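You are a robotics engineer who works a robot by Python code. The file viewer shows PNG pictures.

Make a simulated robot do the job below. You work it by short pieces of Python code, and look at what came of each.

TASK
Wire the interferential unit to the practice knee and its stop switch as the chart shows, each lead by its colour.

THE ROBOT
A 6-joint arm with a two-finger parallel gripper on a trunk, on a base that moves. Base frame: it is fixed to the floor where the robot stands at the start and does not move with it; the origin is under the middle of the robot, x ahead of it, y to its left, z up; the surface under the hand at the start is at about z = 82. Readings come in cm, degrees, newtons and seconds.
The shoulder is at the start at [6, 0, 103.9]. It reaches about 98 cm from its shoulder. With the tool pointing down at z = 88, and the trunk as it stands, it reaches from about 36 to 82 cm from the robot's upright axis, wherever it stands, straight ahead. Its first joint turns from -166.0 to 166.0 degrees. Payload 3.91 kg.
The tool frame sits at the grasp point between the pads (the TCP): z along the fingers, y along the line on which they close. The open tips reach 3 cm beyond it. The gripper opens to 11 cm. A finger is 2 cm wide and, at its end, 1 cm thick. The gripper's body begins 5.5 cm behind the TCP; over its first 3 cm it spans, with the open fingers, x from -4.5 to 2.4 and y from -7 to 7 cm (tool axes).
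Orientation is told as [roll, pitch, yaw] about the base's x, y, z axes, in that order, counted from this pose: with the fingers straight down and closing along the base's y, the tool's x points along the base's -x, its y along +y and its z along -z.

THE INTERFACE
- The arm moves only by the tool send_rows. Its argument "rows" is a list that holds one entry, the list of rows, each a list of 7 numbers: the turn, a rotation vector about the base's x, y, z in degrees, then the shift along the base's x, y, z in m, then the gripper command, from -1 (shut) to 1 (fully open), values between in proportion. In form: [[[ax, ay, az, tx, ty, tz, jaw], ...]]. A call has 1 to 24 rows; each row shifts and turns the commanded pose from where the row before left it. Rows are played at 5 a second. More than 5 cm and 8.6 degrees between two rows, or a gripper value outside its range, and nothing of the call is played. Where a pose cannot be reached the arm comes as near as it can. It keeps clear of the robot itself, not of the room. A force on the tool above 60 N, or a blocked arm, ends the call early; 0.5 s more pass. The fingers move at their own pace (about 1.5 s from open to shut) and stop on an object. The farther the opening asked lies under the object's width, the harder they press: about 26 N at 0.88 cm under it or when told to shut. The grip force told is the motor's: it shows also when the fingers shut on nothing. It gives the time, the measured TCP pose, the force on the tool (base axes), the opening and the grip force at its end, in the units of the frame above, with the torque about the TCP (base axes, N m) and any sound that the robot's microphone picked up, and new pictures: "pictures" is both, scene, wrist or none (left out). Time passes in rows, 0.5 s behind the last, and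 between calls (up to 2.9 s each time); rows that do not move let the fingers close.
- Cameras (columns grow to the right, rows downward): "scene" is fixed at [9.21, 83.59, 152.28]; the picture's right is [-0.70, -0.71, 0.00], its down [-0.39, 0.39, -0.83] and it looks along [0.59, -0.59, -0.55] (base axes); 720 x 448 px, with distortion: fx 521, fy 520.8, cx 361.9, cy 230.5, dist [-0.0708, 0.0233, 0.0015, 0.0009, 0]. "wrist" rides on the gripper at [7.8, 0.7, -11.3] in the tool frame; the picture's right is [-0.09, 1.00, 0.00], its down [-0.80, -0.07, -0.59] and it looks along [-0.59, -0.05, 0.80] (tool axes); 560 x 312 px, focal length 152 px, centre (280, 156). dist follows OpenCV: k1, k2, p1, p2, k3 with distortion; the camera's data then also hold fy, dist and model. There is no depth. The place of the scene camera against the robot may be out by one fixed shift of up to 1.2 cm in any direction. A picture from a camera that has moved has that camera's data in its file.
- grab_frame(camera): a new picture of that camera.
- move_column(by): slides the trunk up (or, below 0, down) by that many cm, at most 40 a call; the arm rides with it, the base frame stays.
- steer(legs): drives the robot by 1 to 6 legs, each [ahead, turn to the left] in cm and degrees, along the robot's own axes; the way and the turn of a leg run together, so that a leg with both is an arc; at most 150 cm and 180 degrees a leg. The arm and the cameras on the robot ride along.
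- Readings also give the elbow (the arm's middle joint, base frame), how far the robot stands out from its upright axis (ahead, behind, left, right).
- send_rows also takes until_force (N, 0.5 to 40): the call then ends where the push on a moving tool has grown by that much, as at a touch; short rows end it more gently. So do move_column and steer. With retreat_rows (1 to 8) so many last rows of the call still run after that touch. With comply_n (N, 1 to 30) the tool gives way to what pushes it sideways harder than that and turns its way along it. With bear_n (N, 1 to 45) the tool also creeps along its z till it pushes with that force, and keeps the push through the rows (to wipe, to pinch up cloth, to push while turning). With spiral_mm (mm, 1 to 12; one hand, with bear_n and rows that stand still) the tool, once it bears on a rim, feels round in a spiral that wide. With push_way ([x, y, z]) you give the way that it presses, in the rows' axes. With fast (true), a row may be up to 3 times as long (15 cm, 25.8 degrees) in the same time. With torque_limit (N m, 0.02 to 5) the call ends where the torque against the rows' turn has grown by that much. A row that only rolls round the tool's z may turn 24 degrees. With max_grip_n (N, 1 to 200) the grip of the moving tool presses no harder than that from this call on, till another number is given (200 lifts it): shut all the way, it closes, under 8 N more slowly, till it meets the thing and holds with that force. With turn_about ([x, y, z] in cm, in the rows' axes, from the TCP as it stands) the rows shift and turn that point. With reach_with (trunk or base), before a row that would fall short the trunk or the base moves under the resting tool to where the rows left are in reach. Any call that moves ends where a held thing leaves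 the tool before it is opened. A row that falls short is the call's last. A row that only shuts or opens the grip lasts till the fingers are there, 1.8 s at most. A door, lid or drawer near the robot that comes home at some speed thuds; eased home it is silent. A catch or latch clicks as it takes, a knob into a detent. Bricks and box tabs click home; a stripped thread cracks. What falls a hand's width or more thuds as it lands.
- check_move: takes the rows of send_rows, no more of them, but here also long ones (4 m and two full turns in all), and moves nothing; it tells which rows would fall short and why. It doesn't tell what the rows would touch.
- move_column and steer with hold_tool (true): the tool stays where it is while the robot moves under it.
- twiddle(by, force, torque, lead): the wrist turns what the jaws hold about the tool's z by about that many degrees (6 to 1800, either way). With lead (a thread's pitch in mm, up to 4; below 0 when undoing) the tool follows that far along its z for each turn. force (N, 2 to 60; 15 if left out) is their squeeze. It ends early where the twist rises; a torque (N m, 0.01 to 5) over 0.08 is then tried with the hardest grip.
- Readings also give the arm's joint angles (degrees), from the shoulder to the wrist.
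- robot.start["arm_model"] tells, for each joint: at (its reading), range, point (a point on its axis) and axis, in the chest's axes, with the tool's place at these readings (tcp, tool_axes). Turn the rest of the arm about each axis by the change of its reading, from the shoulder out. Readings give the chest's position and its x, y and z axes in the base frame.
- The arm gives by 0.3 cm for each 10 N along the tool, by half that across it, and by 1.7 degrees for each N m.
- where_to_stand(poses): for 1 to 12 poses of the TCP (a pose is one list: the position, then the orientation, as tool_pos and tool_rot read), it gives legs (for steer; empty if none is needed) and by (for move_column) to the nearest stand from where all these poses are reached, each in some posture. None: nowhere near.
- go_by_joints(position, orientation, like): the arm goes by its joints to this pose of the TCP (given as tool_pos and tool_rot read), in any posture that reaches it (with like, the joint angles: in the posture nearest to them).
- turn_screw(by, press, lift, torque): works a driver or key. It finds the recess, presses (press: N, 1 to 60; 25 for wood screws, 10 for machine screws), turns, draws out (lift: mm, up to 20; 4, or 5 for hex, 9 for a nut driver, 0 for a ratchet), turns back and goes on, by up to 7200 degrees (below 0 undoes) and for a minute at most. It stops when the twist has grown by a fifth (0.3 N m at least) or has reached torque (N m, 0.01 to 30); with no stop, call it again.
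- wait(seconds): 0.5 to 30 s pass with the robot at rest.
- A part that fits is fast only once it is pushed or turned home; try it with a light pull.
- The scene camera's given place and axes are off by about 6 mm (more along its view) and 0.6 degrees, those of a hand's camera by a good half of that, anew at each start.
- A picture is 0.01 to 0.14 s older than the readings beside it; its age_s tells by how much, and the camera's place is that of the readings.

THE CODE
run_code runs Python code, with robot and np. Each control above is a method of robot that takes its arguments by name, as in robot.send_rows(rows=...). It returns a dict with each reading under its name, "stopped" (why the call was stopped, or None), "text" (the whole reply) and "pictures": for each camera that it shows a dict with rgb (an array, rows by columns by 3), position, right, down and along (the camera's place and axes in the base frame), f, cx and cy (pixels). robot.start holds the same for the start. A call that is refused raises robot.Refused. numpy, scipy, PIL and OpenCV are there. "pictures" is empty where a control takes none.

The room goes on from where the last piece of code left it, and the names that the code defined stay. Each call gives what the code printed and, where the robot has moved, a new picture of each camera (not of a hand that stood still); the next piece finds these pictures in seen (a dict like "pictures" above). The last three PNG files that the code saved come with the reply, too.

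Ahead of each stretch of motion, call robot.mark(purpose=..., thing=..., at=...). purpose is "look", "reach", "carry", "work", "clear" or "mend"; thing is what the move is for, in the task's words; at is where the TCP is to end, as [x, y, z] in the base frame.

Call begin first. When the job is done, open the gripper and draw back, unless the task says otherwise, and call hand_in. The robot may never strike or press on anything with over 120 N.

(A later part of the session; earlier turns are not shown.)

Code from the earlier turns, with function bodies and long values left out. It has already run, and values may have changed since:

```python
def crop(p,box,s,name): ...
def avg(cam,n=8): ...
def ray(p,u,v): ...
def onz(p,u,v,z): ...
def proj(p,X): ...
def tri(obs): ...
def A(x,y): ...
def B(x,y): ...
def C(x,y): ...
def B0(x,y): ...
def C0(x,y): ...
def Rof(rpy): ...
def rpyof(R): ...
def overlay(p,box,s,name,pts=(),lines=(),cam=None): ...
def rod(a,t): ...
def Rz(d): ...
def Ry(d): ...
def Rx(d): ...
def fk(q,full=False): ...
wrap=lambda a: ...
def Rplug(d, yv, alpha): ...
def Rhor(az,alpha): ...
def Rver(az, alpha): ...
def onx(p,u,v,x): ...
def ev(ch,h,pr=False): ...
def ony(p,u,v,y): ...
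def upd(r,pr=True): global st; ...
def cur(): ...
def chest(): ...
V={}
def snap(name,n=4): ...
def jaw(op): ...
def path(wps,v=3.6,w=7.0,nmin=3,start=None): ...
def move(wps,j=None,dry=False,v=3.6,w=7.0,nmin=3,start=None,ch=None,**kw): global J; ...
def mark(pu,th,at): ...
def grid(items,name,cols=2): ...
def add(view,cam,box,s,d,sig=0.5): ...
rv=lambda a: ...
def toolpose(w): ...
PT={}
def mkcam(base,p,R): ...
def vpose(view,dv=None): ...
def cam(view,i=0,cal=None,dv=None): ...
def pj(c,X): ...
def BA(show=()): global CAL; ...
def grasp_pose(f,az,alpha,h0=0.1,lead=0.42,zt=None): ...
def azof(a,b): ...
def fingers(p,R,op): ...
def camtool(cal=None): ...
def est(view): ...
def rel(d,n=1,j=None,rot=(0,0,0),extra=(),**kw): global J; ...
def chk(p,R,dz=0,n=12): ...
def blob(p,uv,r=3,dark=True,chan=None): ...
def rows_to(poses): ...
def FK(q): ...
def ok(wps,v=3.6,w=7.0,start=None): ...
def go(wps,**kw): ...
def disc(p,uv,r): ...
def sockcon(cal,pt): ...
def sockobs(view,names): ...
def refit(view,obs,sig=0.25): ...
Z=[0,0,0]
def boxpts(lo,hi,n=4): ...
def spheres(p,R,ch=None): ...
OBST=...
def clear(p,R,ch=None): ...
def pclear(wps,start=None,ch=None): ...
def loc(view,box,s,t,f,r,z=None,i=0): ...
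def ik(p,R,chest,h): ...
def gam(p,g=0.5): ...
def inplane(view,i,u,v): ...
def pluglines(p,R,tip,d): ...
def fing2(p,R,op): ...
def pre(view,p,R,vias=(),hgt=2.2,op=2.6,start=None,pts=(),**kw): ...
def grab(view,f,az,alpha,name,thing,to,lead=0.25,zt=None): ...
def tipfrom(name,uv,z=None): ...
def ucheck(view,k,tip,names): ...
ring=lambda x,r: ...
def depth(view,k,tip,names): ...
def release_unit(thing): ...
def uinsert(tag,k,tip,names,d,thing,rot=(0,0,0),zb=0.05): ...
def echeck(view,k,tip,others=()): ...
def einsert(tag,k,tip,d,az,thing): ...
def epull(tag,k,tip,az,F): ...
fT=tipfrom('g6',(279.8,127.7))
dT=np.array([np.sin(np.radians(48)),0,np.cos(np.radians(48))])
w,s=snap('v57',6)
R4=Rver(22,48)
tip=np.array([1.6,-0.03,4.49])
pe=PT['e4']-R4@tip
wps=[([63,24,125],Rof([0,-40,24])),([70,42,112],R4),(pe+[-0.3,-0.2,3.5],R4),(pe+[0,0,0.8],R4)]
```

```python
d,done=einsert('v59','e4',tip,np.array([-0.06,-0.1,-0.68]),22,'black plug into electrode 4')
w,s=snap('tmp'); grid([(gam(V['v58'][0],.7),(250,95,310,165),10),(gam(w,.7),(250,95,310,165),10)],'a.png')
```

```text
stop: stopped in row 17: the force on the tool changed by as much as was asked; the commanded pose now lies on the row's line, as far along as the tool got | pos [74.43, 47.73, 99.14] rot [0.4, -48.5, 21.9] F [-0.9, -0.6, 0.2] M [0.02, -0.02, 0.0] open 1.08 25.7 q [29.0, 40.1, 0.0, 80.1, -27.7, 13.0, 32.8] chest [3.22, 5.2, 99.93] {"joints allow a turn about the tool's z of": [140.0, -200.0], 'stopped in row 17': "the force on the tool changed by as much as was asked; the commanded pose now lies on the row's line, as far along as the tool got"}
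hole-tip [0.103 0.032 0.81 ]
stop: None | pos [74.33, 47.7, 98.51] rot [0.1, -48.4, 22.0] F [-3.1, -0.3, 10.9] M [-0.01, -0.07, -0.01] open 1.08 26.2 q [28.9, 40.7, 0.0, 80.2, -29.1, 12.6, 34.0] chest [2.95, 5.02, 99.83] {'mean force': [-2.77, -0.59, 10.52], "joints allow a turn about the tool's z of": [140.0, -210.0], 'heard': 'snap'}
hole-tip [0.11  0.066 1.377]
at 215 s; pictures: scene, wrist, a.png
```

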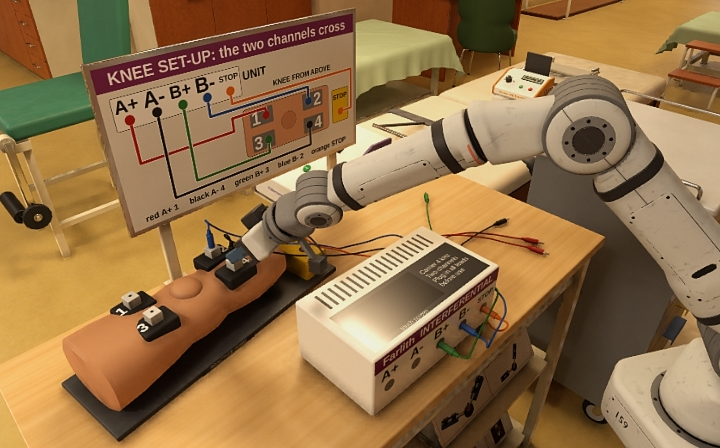

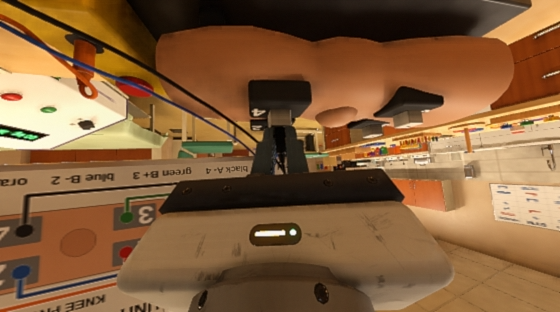

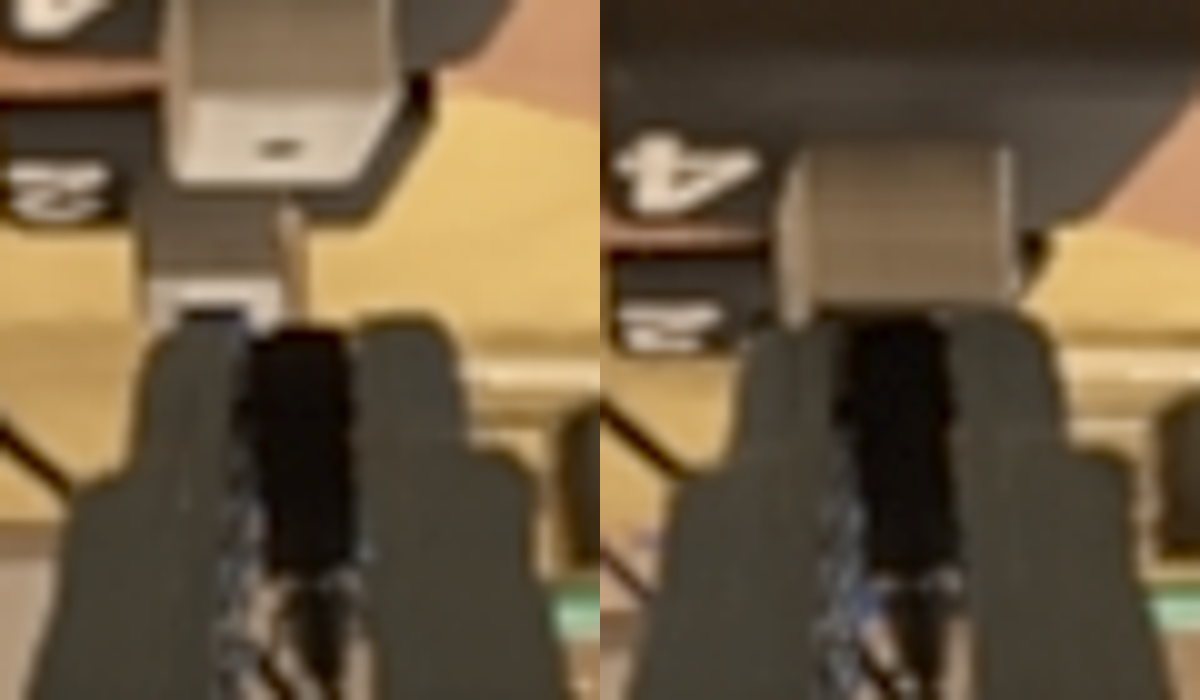

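```python
r,d=epull('v60','e4',tip,22,11.5)
assert d[2]>1.2 and r['mean force'][2]<-1.0
p,R=cur(); mark('clear','black plug in electrode 4',p-4*R[:,2]); rel([0,0,-0.1],1,j=jaw(2.3),extra=[Z,Z])
p,R=cur(); mark('reach','black lead, plug for the unit',[59,-14,85])
wps=[(p-4.5*R[:,2]+[0,0,2],R),([66,32,113],Rof([0,-30,5])),([62,3,104],Rof([0,3,-30]))]; print(pclear(wps))
go(wps,v=3.4,j=jaw(2.6)); w,s=snap('v61',10)
crop(w,(140,0,460,190),4,'a.png'); crop(s,(190,170,560,370),4,'b.png'); crop(w,(280,0,420,130),9,'c.png')
```

```text
stop: None | pos [74.37, 47.72, 98.54] rot [0.0, -47.7, 22.1] F [0.0, -1.4, -4.8] M [-0.05, 0.12, 0.01] open 1.08 25.8 q [28.9, 40.5, 0.0, 79.8, -27.0, 13.7, 32.0] chest [3.09, 5.07, 99.89] {'mean force': [-0.72, -0.54, -2.8], "joints allow a turn about the tool's z of": [140.0, -210.0]}
hole-tip [ 0.126 -0.     1.37 ]
stop: None | pos [74.34, 47.85, 98.56] rot [0.2, -48.1, 21.8] F [0.1, 0.4, 0.1] M [0.02, -0.05, -0.02] open 2.27 0.1 q [28.9, 40.6, 0.0, 79.9, -27.9, 13.1, 33.0] chest [3.07, 5.07, 99.9] {'mean force': [0.19, -0.09, -0.06], "joints allow a turn about the tool's z of": [140.0, -210.0]}
{'unit': (3.0, 'cam')}
rows 19 min margin 40.2
stop: None | pos [62.15, 2.87, 103.95] rot [0.0, 3.3, -30.3] F [0.0, -0.8, 0.0] M [-0.05, -0.01, 0.0] open 2.56 0.1 q [67.3, 26.8, 0.0, 83.6, 1.3, 72.6, 21.9] chest [3.04, 5.05, 99.9] {"joints allow a turn about the tool's z of": [150.0, -190.0]}
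err [ 0.15 -0.13 -0.05] [ 0.151  0.259 -0.3  ]
at 221 s; pictures: scene, wrist, a.png, b.png, c.png
```

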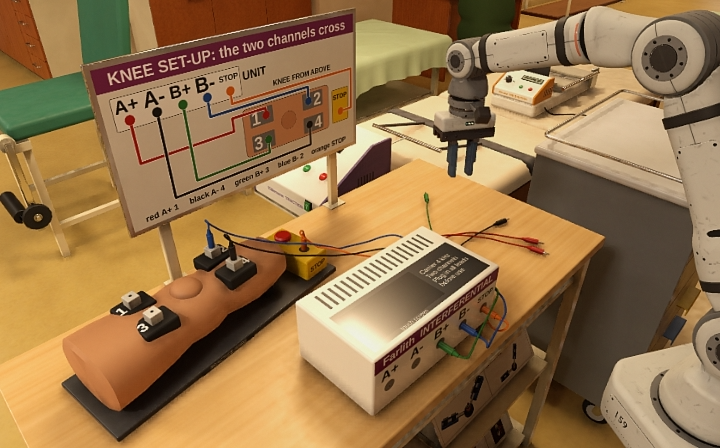

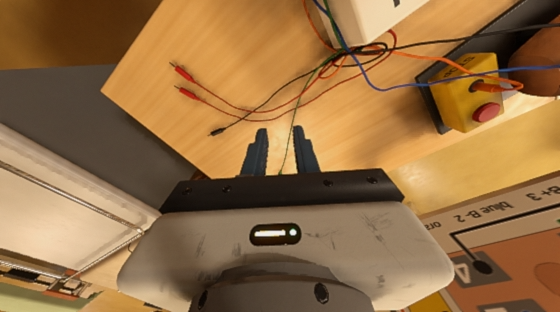

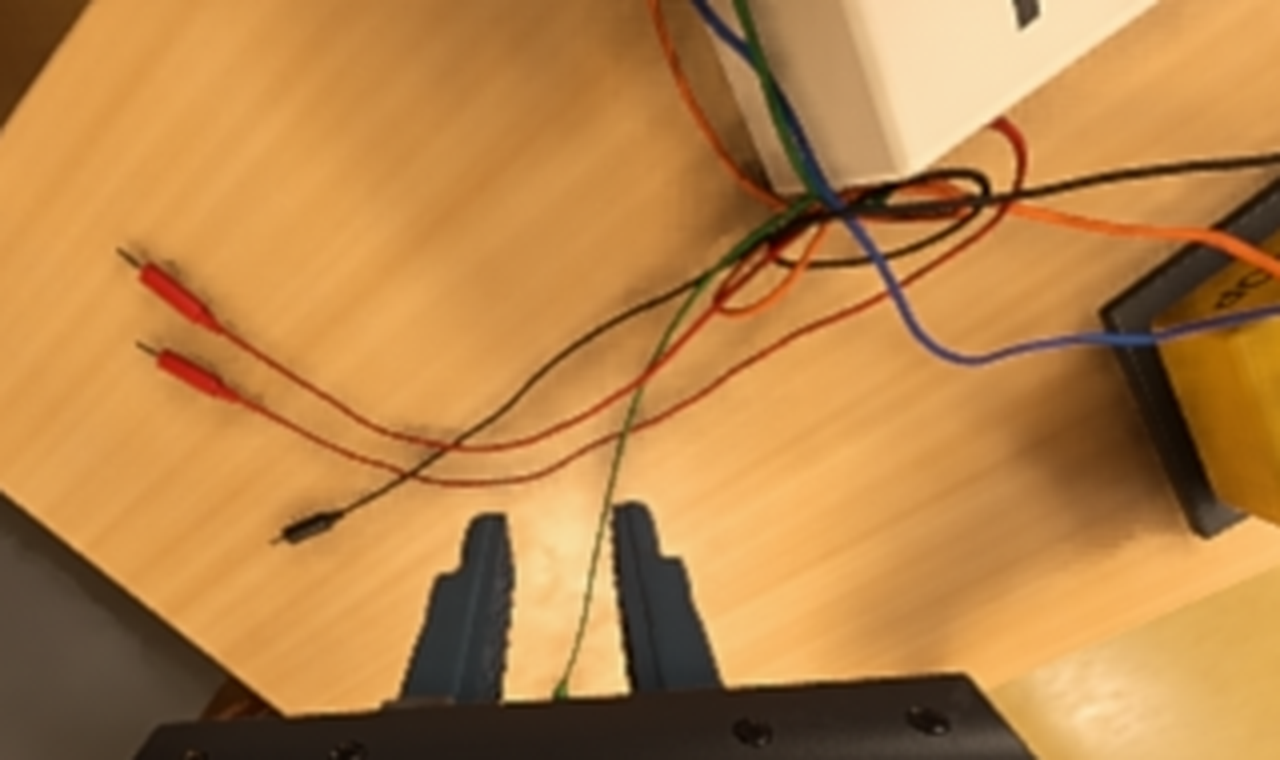

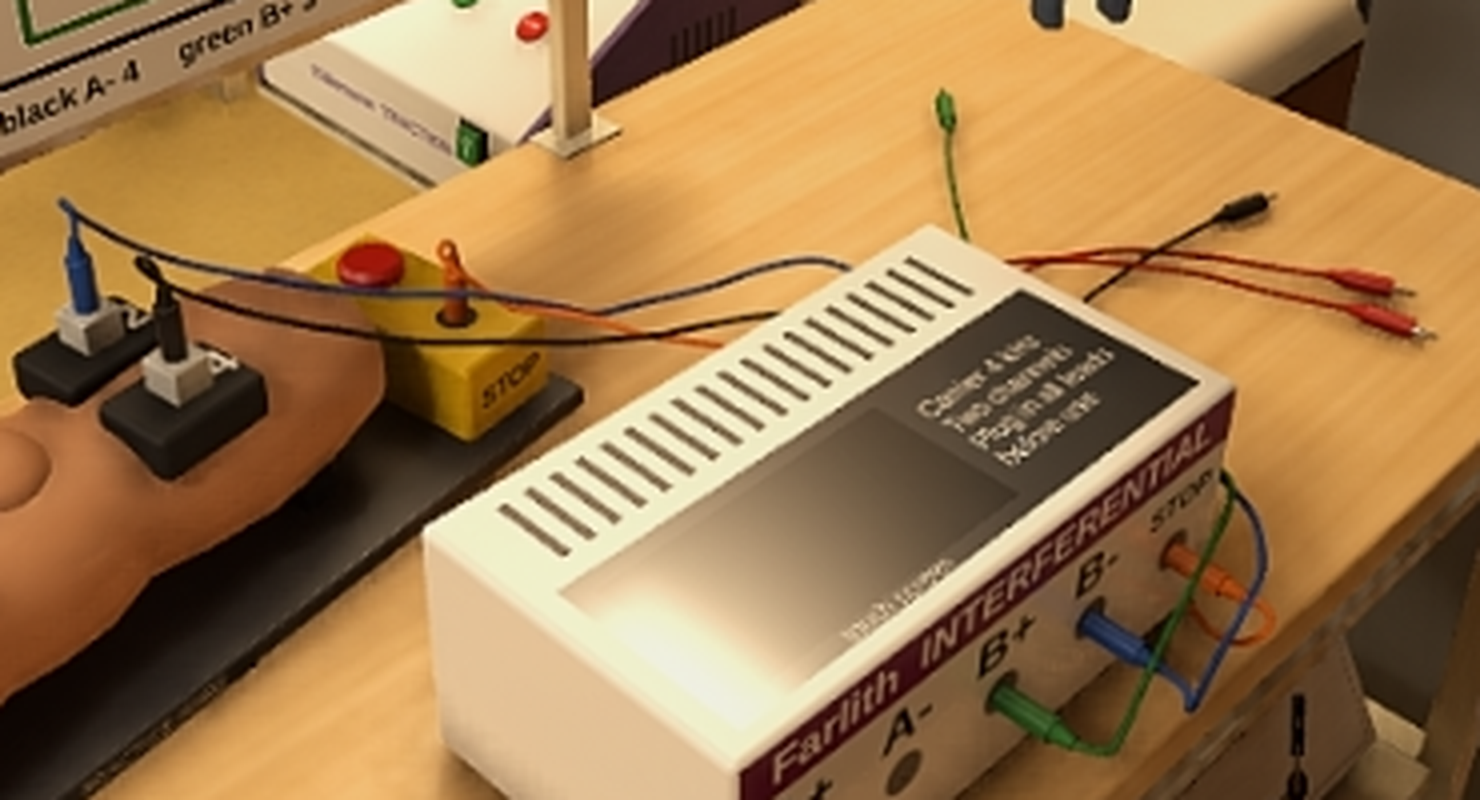

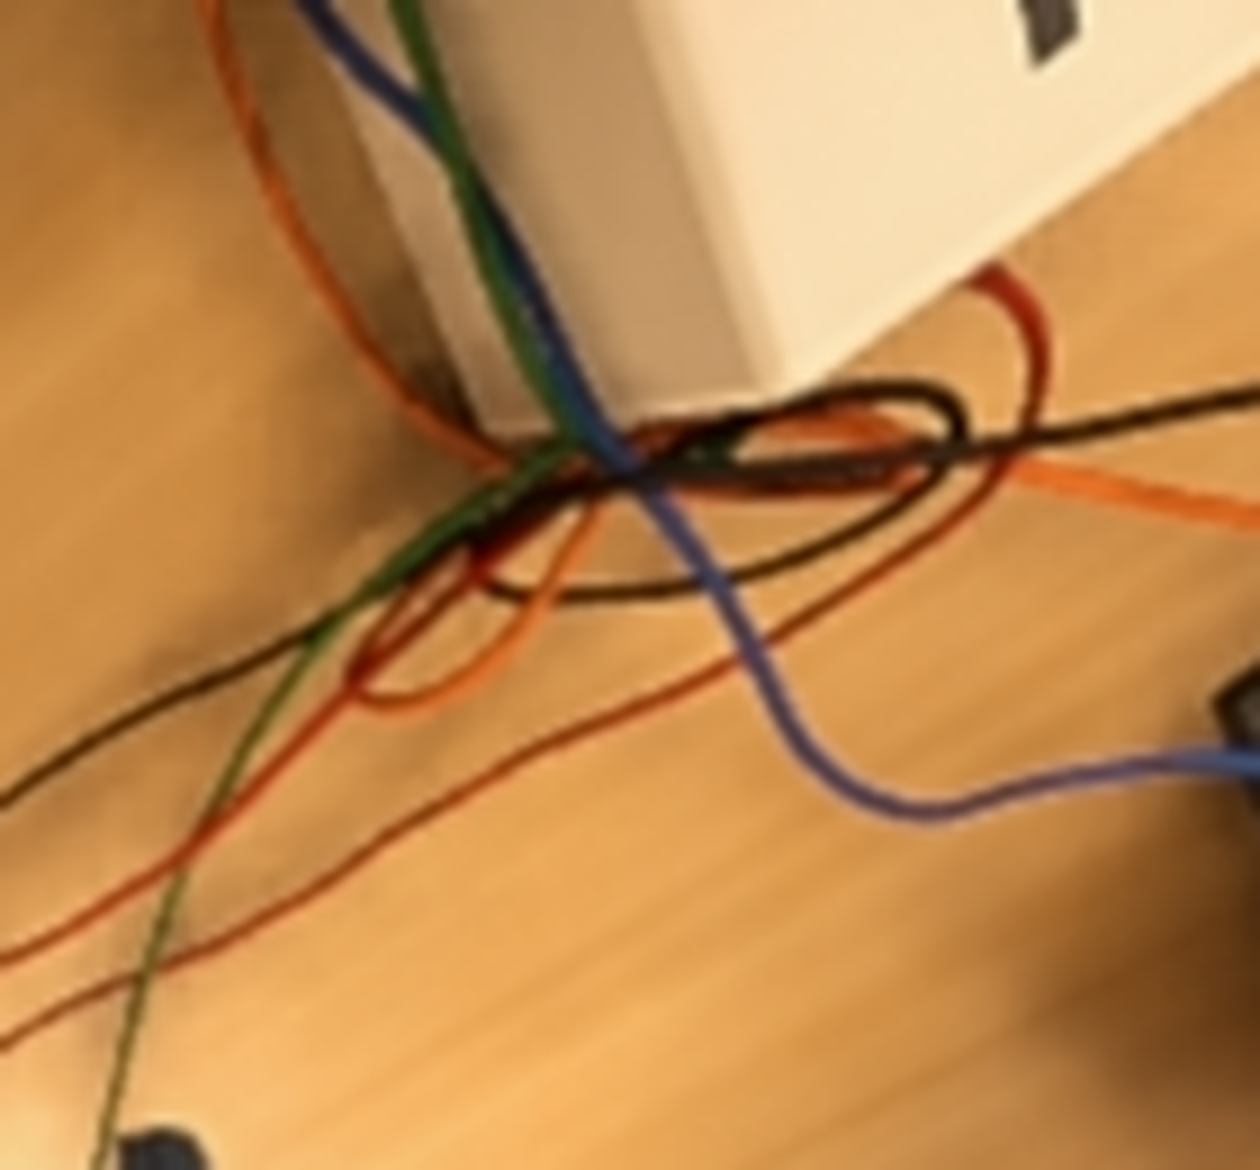

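```python
crop(w,(225,75,325,135),14,'a.png'); crop(s,(435,210,525,255),15,'b.png')
c=cam('v61')
for n,L in {'R2':[(215,325),(300,375),(370,425),(460,448),(540,435),(650,375),(720,305),(790,225)],'R1':[(235,398),(330,445),(430,480),(540,472),(700,395),(900,288),(1010,200)],'K2':[(340,515),(450,445),(560,355),(700,282),(790,222)],'G2':[(560,692),(600,545),(640,390),(700,285),(800,205)]}.items():
    P_=np.array([onz(c,140+x/4,y/4,83) for x,y in L]); print(n,P_[[0,-1],:2].round(1).tolist(),np.linalg.norm(np.diff(P_,axis=0),axis=1).sum().round(1))
```

```text
R2 [[49.5, -9.2], [62.1, 15.4]] 32.7
R1 [[52.3, -11.3], [66.8, 23.8]] 41.5
K2 [[60.1, -11.6], [61.9, 15.5]] 27.3
G2 [[78.3, -8.9], [61.6, 16.1]] 31.1
at 221 s; pictures: a.png, b.png
```

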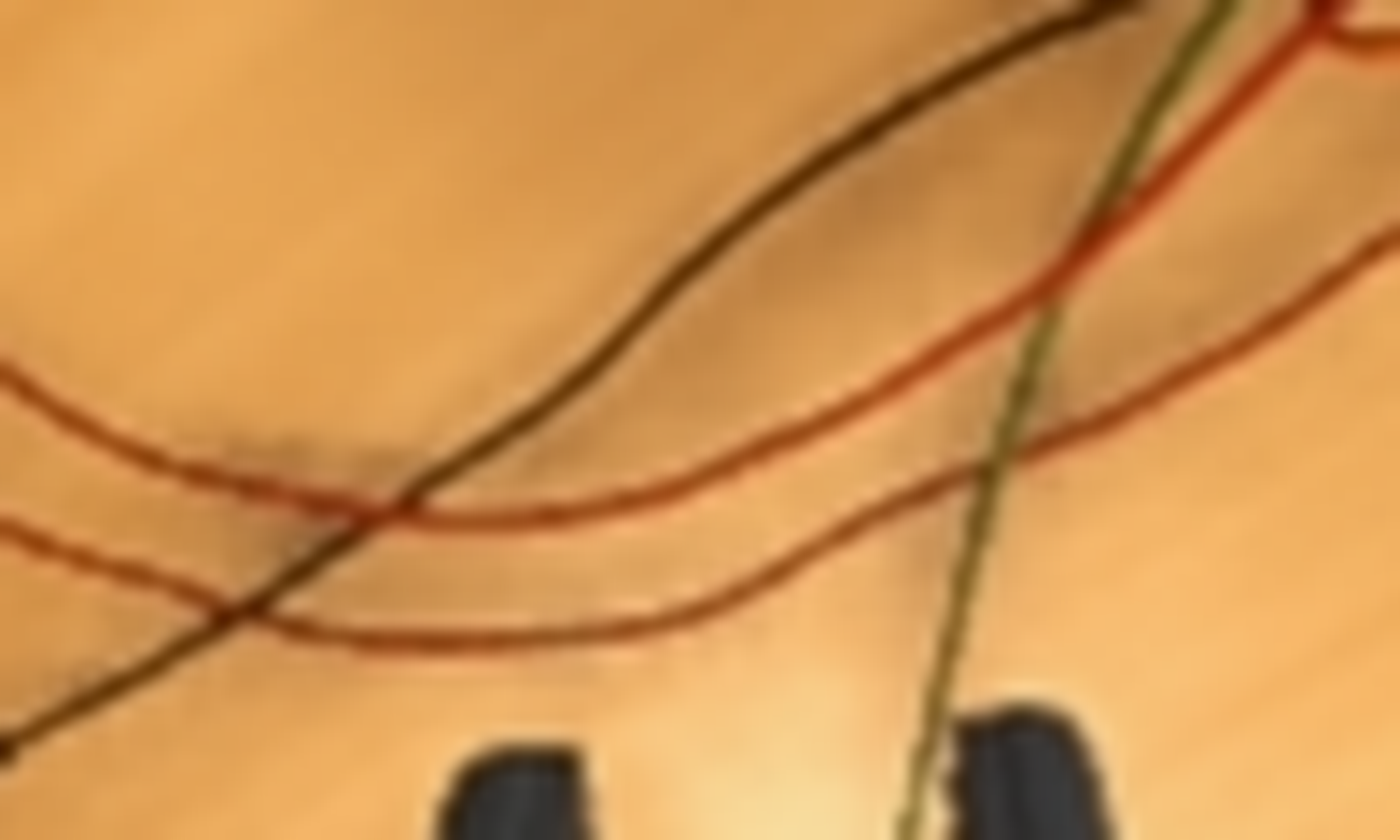

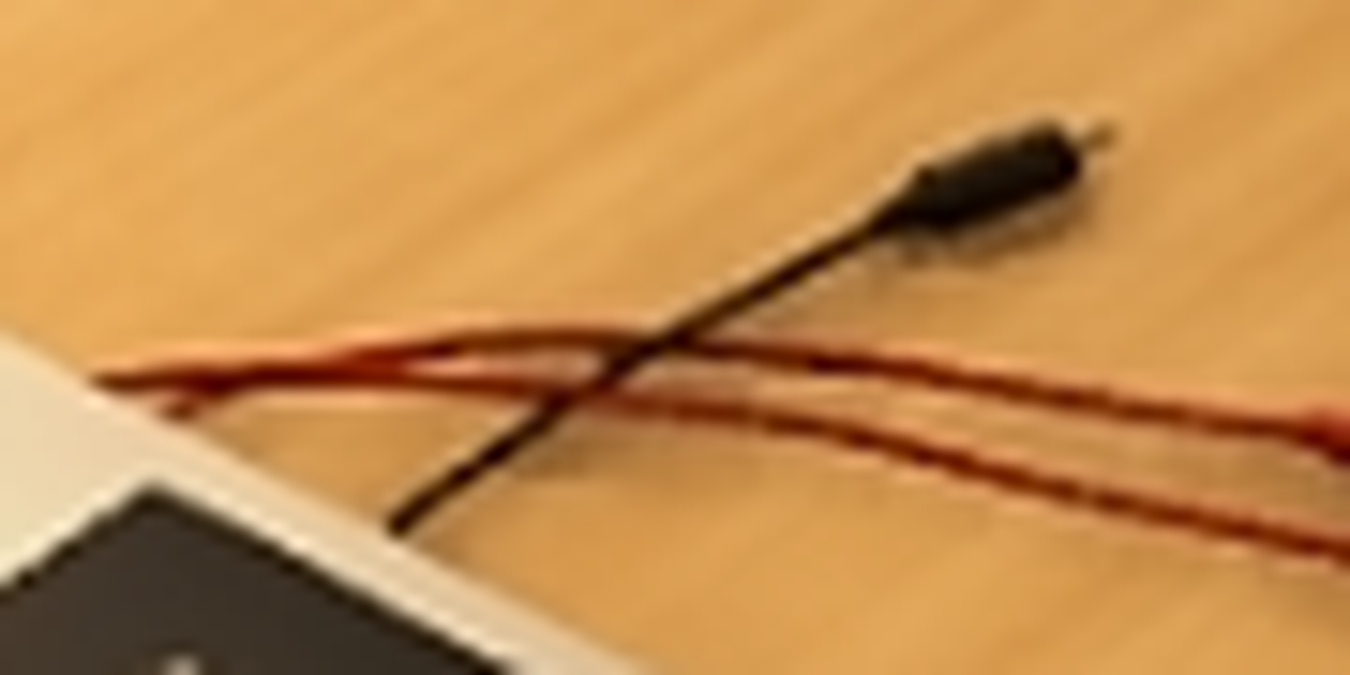

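```python
t,f,r_,az=loc('v61',(140,0),4,(118,248),(145,270),(219,327))
p,R=grasp_pose(f,az,-70,h0=0,lead=0.25); print(clear(p,R),ik(p,R,*chest()))
mark('reach','red lead, plug for the unit',p)
pre('v62',p,R,start=est('v61'),pts=[t,f,r_],v=3,op=2.3)
```

```text
t,f,r [ 44.746 -10.445  82.57 ] [ 46.014 -10.202  82.57 ] [49.627 -9.368 82.57 ] az -167.55477654022872 len 1.290958871322649 4.998274677474478
{} (array([ 80.139,  34.789, 105.878, -12.868,  56.962, 155.624]), np.float64(16.375920829047658))
{}
rows 22 min margin 17.1
stop: None | pos [48.13, -9.74, 87.34] rot [-0.3, -20.1, -167.2] F [-0.9, 0.0, 0.2] M [0.03, -0.01, 0.01] open 2.28 0.1 q [80.1, 32.5, 0.0, 105.5, -12.3, 59.7, 154.5] chest [3.05, 5.05, 99.9] {"joints allow a turn about the tool's z of": [10.0, -320.0]}
err [-0.048 -0.016  0.009] [0.253 0.159 0.252]
at 226 s; pictures: scene, wrist, a.png
```

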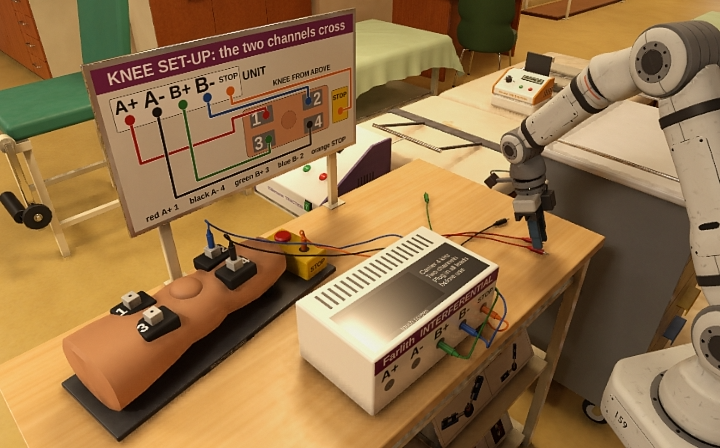

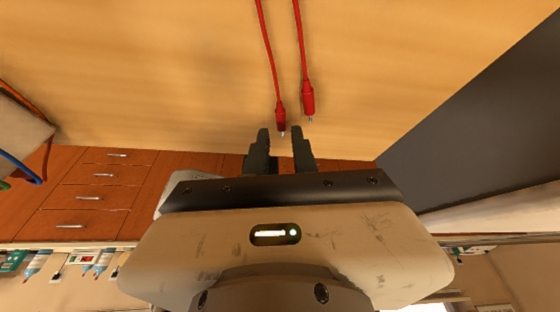

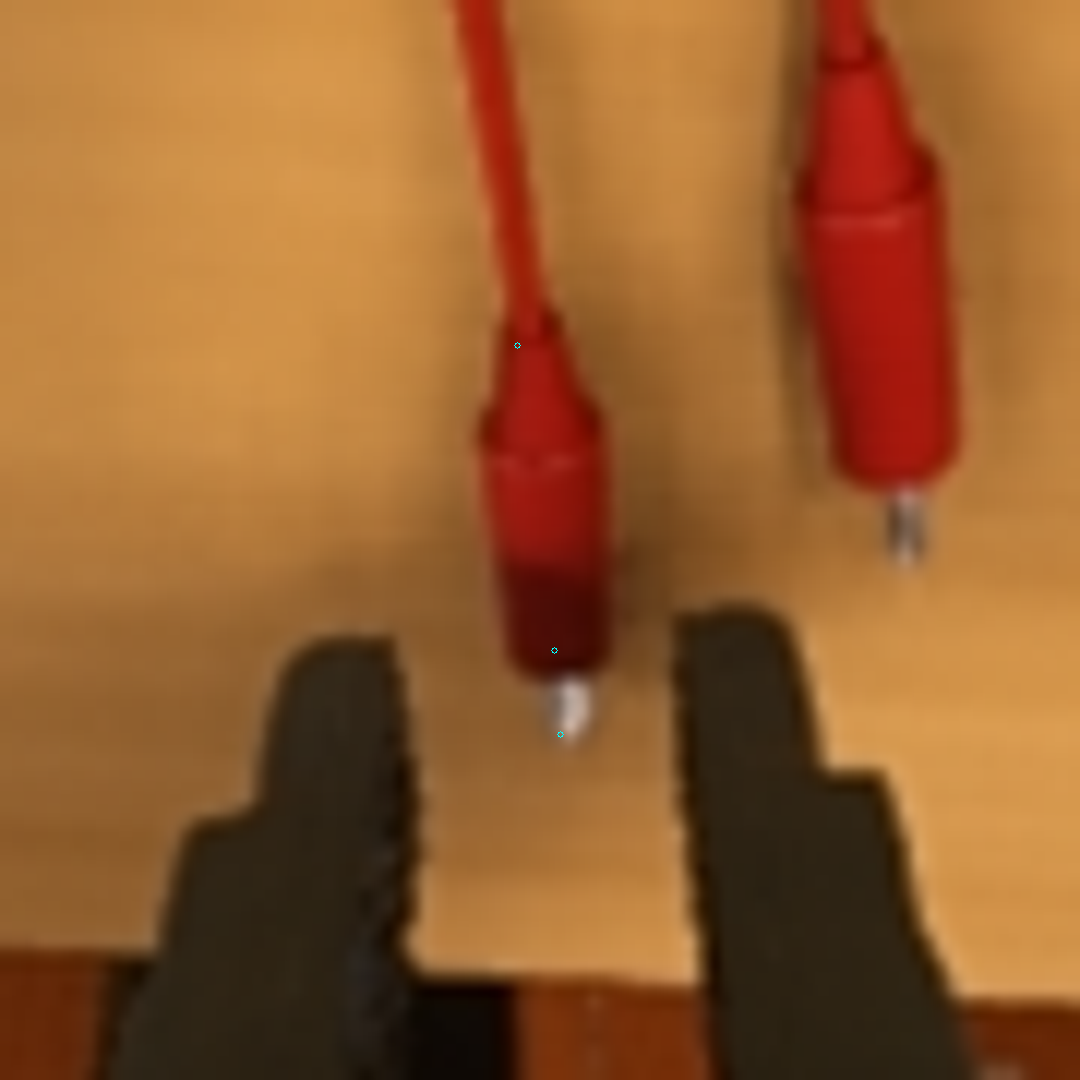

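```python
t,f,r_,az=loc('v62',(235,75),12,(567,742),(559,650),(542,425))
grab('v62',f,az,-70,'g7','red lead, plug for the unit',[39,44,89.5],lead=0.28)
```

```text
t,f,r [ 44.625 -10.538  82.57 ] [ 46.021 -10.248  82.57 ] [48.818 -9.688 82.57 ] az -168.5407107193273 len 1.425911527997616 4.278064147348131
rows 4 min margin 15.9
stop: None | pos [48.28, -9.75, 85.45] rot [0.0, -20.2, -168.6] F [0.4, -0.9, 0.2] M [-0.01, -0.03, 0.02] open 2.28 0.0 q [80.1, 34.6, 0.0, 105.6, -12.5, 57.8, 156.2] chest [3.06, 5.04, 99.9] {"joints allow a turn about the tool's z of": [10.0, -320.0]}
err [ 0.058  0.051 -0.031] [-0.04   0.196 -0.059]
stop: None | pos [48.36, -9.72, 85.24] rot [0.0, -20.2, -168.6] F [-0.3, 0.6, 0.6] M [0.0, 0.02, 0.03] open 2.28 0.1 q [80.1, 34.8, 0.0, 105.6, -12.6, 57.6, 156.2] chest [3.05, 5.04, 99.89] {"joints allow a turn about the tool's z of": [10.0, -320.0], 'a touch in row 5; it went on from row 8': ''}
aim [48.222 -9.801 85.131]
stop: None | pos [48.36, -9.72, 85.22] rot [0.0, -20.2, -168.6] F [0.9, 0.4, 0.3] M [0.01, -0.01, 0.02] open 1.1 26.0 q [80.1, 34.8, 0.0, 105.6, -12.6, 57.6, 156.2] chest [3.05, 5.04, 99.9] {'mean force': [0.22, 0.16, -0.05], "joints allow a turn about the tool's z of": [10.0, -320.0]}
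stop: None | pos [48.31, -9.76, 86.76] rot [0.0, -20.1, -168.6] F [0.6, 0.8, -0.7] M [-0.01, 0.03, -0.02] open 1.1 26.3 q [80.2, 33.2, 0.0, 105.3, -12.3, 59.3, 155.8] chest [3.04, 5.05, 99.9] {"joints allow a turn about the tool's z of": [10.0, -320.0]}
scene box (np.int64(515), np.int64(222), np.int64(575), np.int64(272))
at 231 s; pictures: scene, wrist, a.png, b.png
```

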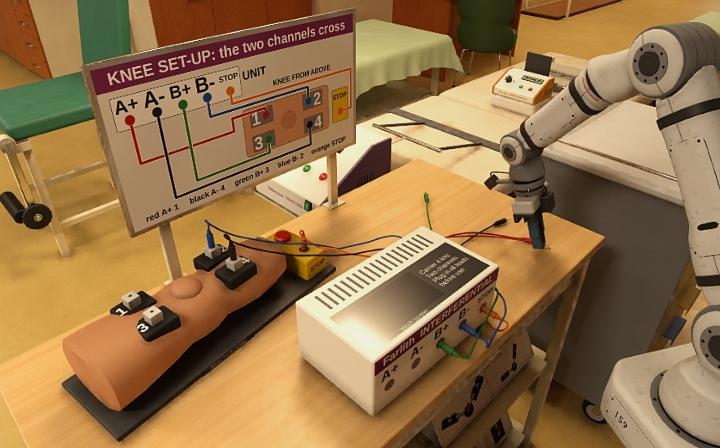

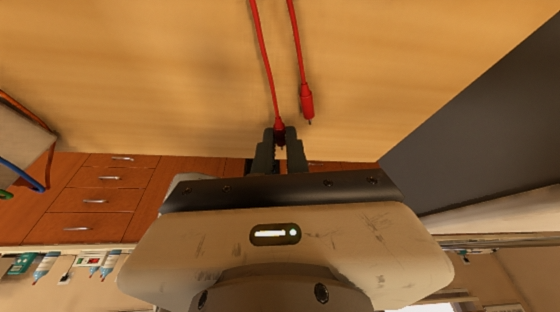

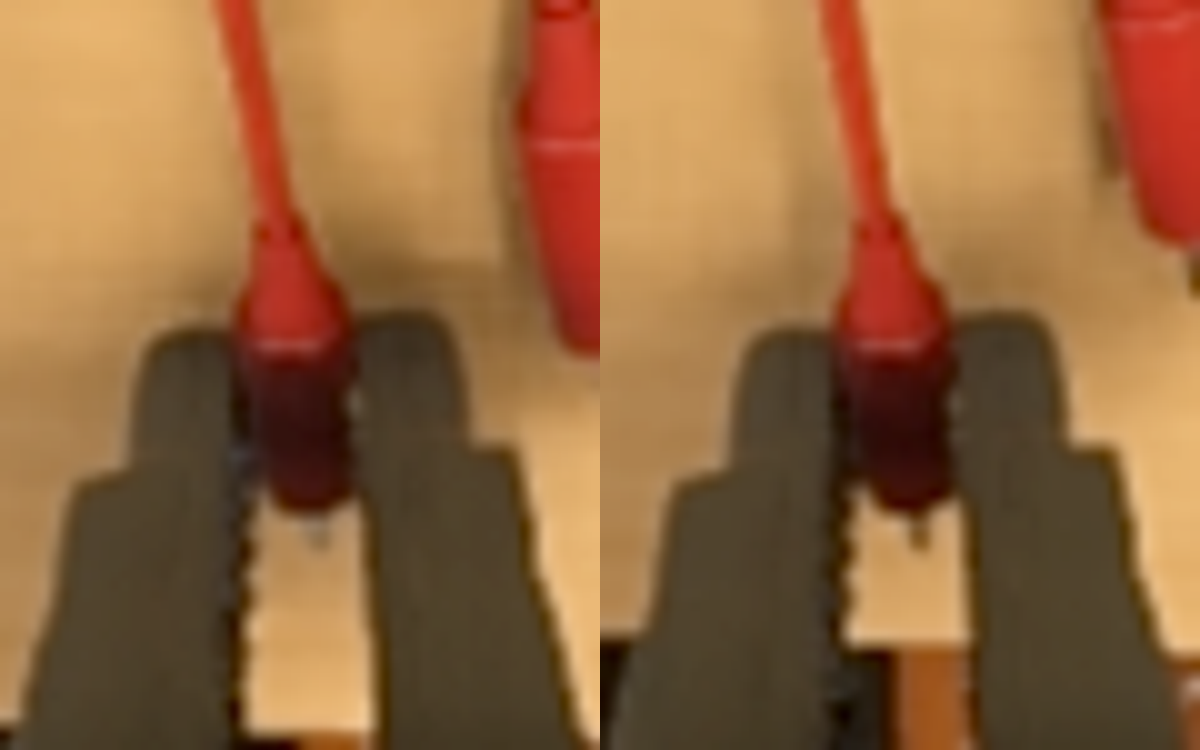

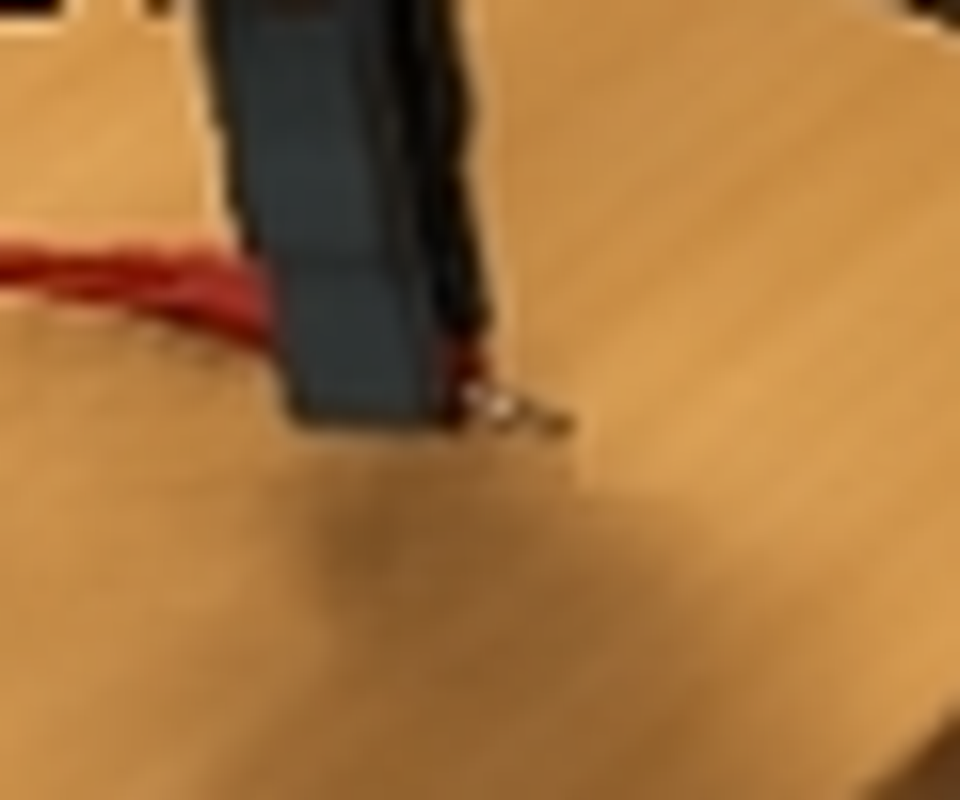

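```python
print(cur()); print(chest())
tip=tipfrom('g7',(282.1,150.1)); print(tip)
print(inplane('g7b',1,515+575/16,222+428/16))
```

```text
(array([48.31, -9.76, 86.76]), array([[ 0.921,  0.198, -0.337],
       [ 0.186, -0.98 , -0.068],
       [-0.344, -0.   , -0.939]]))
(array([ 3.04,  5.05, 99.9 ]), 59.5)
tip [-2.483 -0.038  3.782]
[-2.483 -0.038  3.782]
[-2.585  0.     3.654]
at 231 s; pictures: none, as the robot has not moved
```

```python
w,s=snap('c0',4)
from PIL import Image
print(OBST); print(PT)
crop(s,(0,0,720,448),2,'a.png'); crop(w,(0,0,560,312),2,'b.png'); crop(s,(400,100,680,300),5,'c.png')
```

```text
{'unit': ((42.85, 15.6, 81), (60.8, 47.4, 94.75)), 'table': ((39, -27.4, 78), (97, 90, 81.87)), 'chart': ((92, 2.5, 96), (96, 60.5, 131)), 'post': ((92.5, 7.5, 81), (96, 11, 100)), 'switch': ((73.5, 27.5, 81), (86, 35, 87.8)), 'knee': ((70.5, 35, 81), (85, 79, 93.5)), 'cart': ((20, -90, 0), (68, -36, 99))}
{'B+': array([42.92 , 31.473, 87.167]), 'B-': array([42.889, 25.263, 87.166]), 'ST': array([42.855, 19.06 , 87.167]), 'b1f': array([ 71.239, -16.57 ,  82.596]), 'b1r': array([ 73.419, -13.449,  82.471]), 'b1t': array([ 70.52 , -17.569,  82.564]), 'b2f': array([ 68.31 , -13.861,  82.478]), 'b2r': array([ 70.452, -10.662,  82.289]), 'b2t': array([ 67.606, -14.765,  82.616]), 'e1': array([80.003, 66.297, 95.723]), 'e2': array([82.487, 49.45 , 95.726]), 'e3': array([74.029, 65.413, 95.729]), 'e4': array([76.521, 48.573, 95.731]), 'k1f': array([ 59.871, -23.01 ,  82.653]), 'k1r': array([ 61.497, -19.632,  82.21 ]), 'k1t': array([ 59.437, -24.006,  82.677]), 'k2f': array([ 56.545, -20.831,  82.799]), 'k2r': array([ 58.761, -17.748,  82.312]), 'k2t': array([ 55.979, -21.847,  82.76 ]), 'o1f': array([51.526, -4.213, 82.66 ]), 'o1r': array([55.167, -2.854, 82.633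]), 'o1t': array([50.301, -4.7  , 82.579]), 'o2f': array([52.375,  0.629, 82.685]), 'o2r': array([55.884,  1.981, 82.835]), 'o2t': array([50.977,  0.208, 82.522]), 'r1f': array([ 49.013, -13.303,  82.692]), 'r1r': array([ 52.38, -11.48,  82.62]), 'r1t': array([ 47.913, -13.97 ,  82.566]), 'r2f': array([47.529, -9.684, 82.685]), 'r2r': array([50.835, -7.624, 82.518]), 'r2t': array([ 46.469, -10.424,  82.537]), 'sBL': array([54.072, 45.972, 94.942]), 'sBR': array([53.996, 17.04 , 94.998]), 'sFR': array([44.125, 17.05 , 94.991]), 'tc': array([ 38.997, -27.421,  81.859]), 'uBL': array([60.714, 47.303, 94.917]), 'uFL': array([43.239, 47.105, 94.815]), 'uFR': array([42.892, 15.666, 94.901]), 'hB-': array([42.886, 25.287, 86.896]), 'hST': array([42.852, 19.062, 86.894]), '@t1': array([-2.485, -0.016,  3.942]), 'A+': array([42.978, 43.904, 87.168]), 'A-': array([42.949, 37.688, 87.168]), 'hB+': array([42.919, 31.509, 86.896]), 'hA-': array([42.949, 37.731, 86.895]), 'hA+': array([42.979, 43.954, 86.895]), '@t2': array([ 2.09 , -0.013,  4.283]), 'bFR': array([74.248, 26.734, 81.968]), 'sw': array([78.562, 31.4  , 87.89 ]), '@t5': array([ 1.725, -0.008,  4.712])}
at 231 s; pictures: a.png, b.png, c.png
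```

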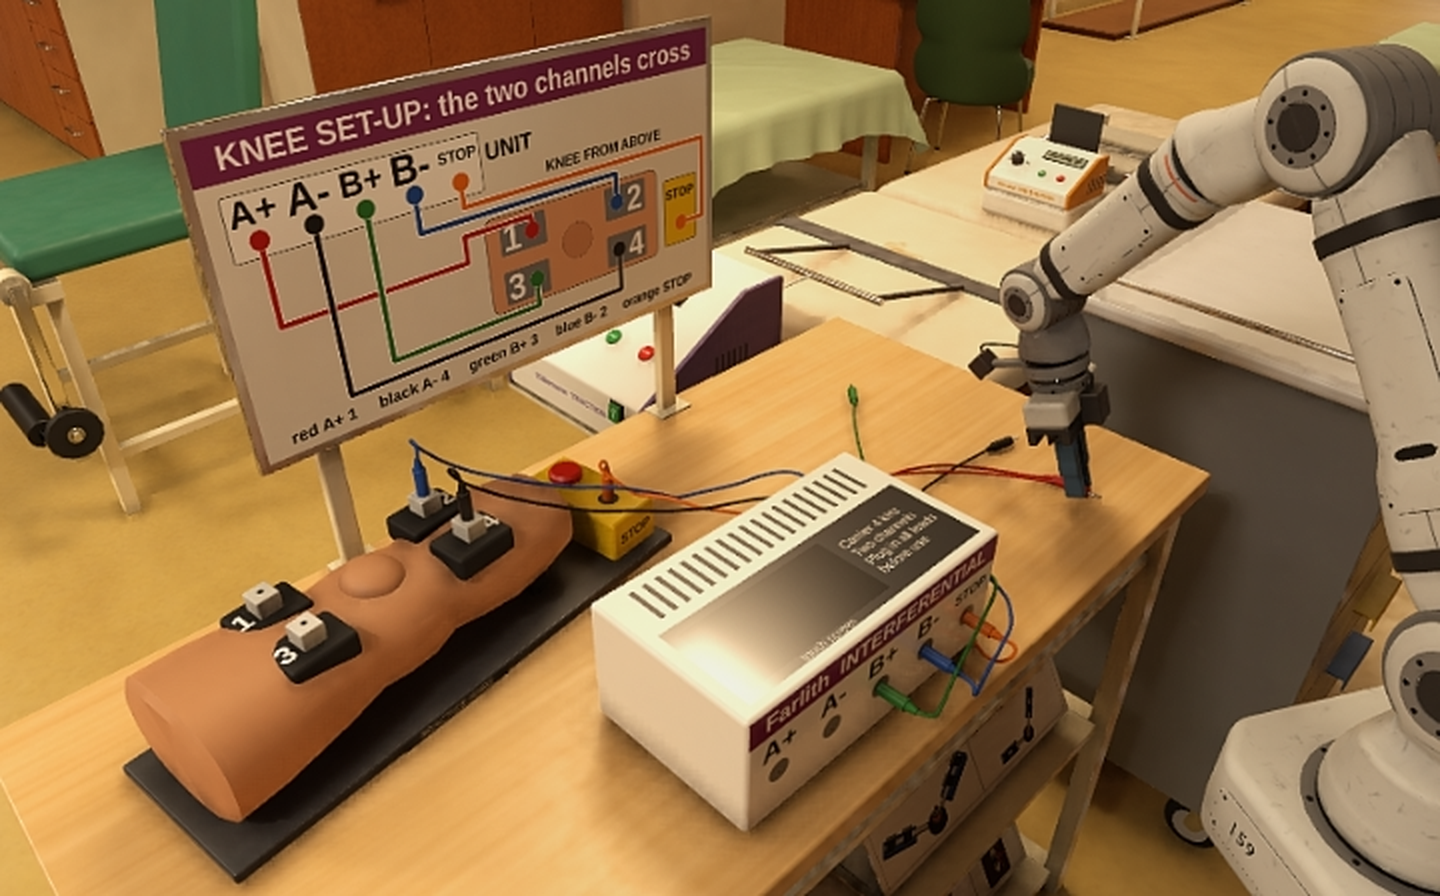

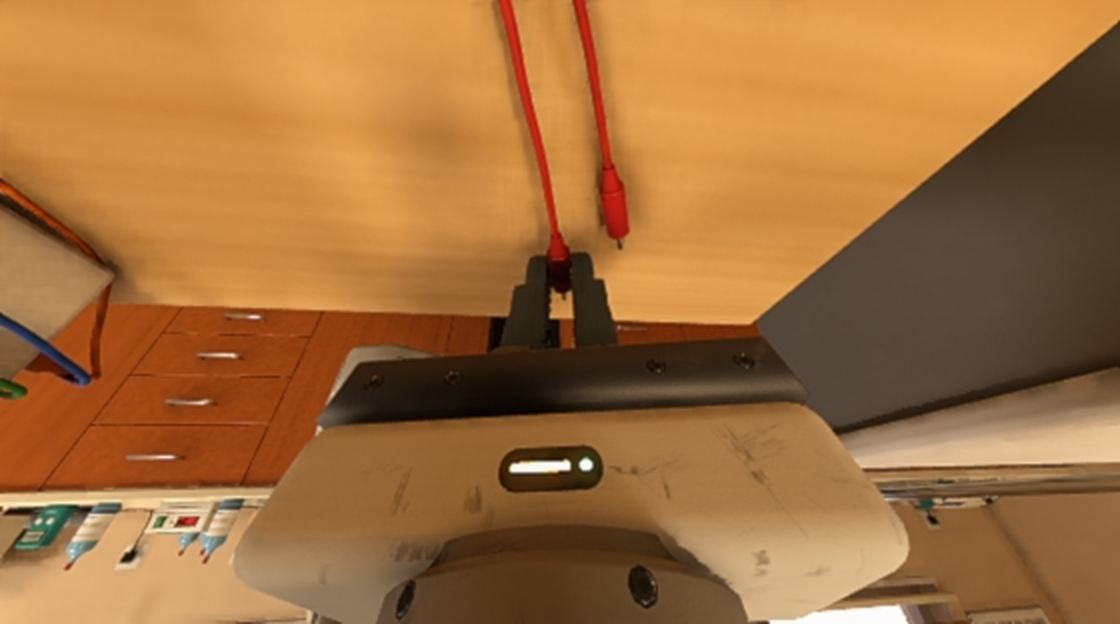

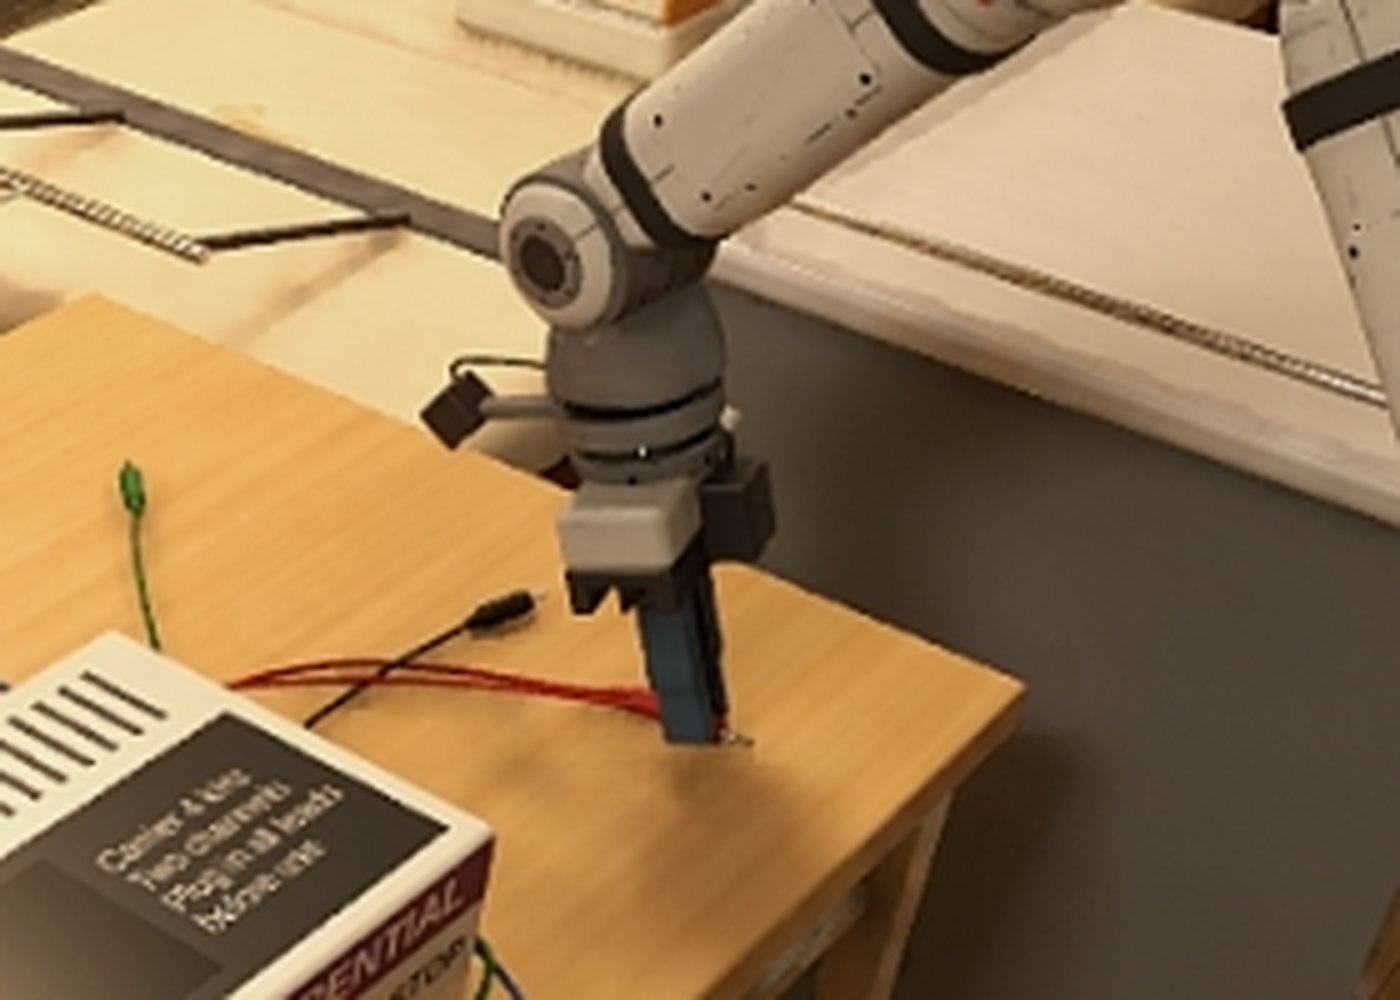

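```python
tip=np.array([-2.5,-0.035,3.77])
Ru=Rhor(0,-70); pu=PT['hA+']-[1,0,0]-Ru@tip; print(pu)
wps=[([49,-7,94],Rhor(-155,-70)),([50,6,104],Rhor(-105,-70)),([48,26,105],Rhor(-45,-70)),([40,41,101],Rhor(-5,-70)),(pu+[-0.6,0,3],Ru),(pu,Ru)]
print(pclear(wps)); move(wps,dry=True); print(ok(wps))
```

```text
[38.34  43.989 89.583]
{'unit': (2.9, 'body')}
rows 29 min margin 16.2
[48.3 -9.8 86.8] [ 80.  33. 105. -12.  59. 156.] 16
[48.6 -8.8 89.9] [ 79.  30. 105. -13.  62. 152.] 20
[49.1 -6.  95.4] [ 74.  24. 105. -15.  66. 144.] 28
[49.5 -2.6 99.3] [ 69.  19. 106. -17.  68. 135.] 37
[ 49.8   1.2 102.3] [ 63.  15. 106. -19.  69. 126.] 38
[ 50.    5.2 103.9] [ 57.  12. 108. -20.  69. 119.] 35
[ 49.9   9.5 104.3] [ 51.  10. 110. -22.  66. 111.] 33
[ 49.6  14.1 104.7] [ 45.   8. 111. -22.  63. 104.] 31
[ 49.1  19.  104.9] [ 39.   7. 112. -23.  61.  97.] 30
[ 48.3  24.  105. ] [ 33.   7. 113. -23.  58.  90.] 29
[ 47.   29.3 104.8] [ 26.   6. 113. -23.  55.  82.] 29
[ 43.8  35.3 103.6] [ 18.   7. 115. -23.  51.  77.] 29
[ 40.5  40.2 101.5] [ 11.   8. 118. -23.  46.  72.] 29
[38.2 43.4 96.3] [  6.  12. 121. -27.  38.  75.] 26
[38.1 44.  90.3] [  6.  19. 124. -34.  30.  82.] 23
[38.3 44.  89.6] [  6.  20. 124. -35.  29.  83.] 23
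every row is in reach
True
at 231 s; pictures: scene, wrist
```

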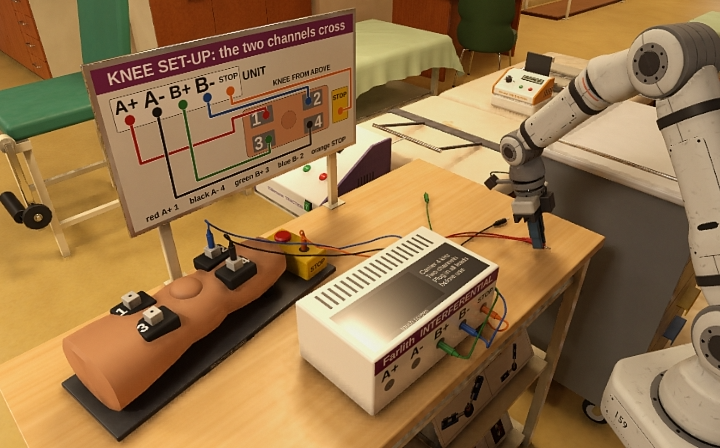

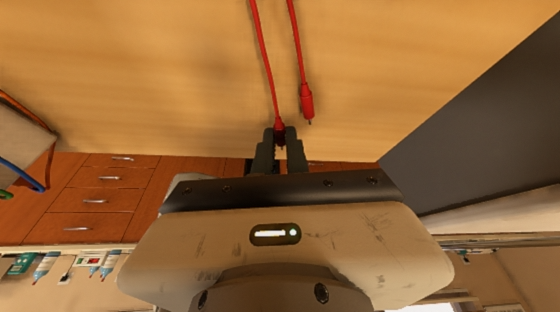

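```python
mark('carry','red lead plug to A+',pu)
wps=[([49,-7,95],Rhor(-150,-70)),([51,2,104],Rhor(-95,-70)),([50,15,106],Rhor(-30,-70)),([44,33,104],Rhor(0,-70))]
print(pclear(wps)); go(wps)
w,s=snap('c1',4); crop(s,(280,130,620,400),4,'a.png')
```

```text
{}
rows 28 min margin 16.2
stop: None | pos [43.98, 33.12, 103.99] rot [-0.2, -20.0, 0.2] F [0.4, -1.7, -0.5] M [0.02, -0.02, 0.01] open 1.11 26.0 q [22.7, 1.8, 0.0, 120.4, -17.6, 42.9, 47.8] chest [3.06, 5.06, 99.89] {"joints allow a turn about the tool's z of": [120.0, -220.0]}
err [-0.02  0.12 -0.01] [-0.188 -0.     0.132]
at 237 s; pictures: scene, wrist, a.png
```

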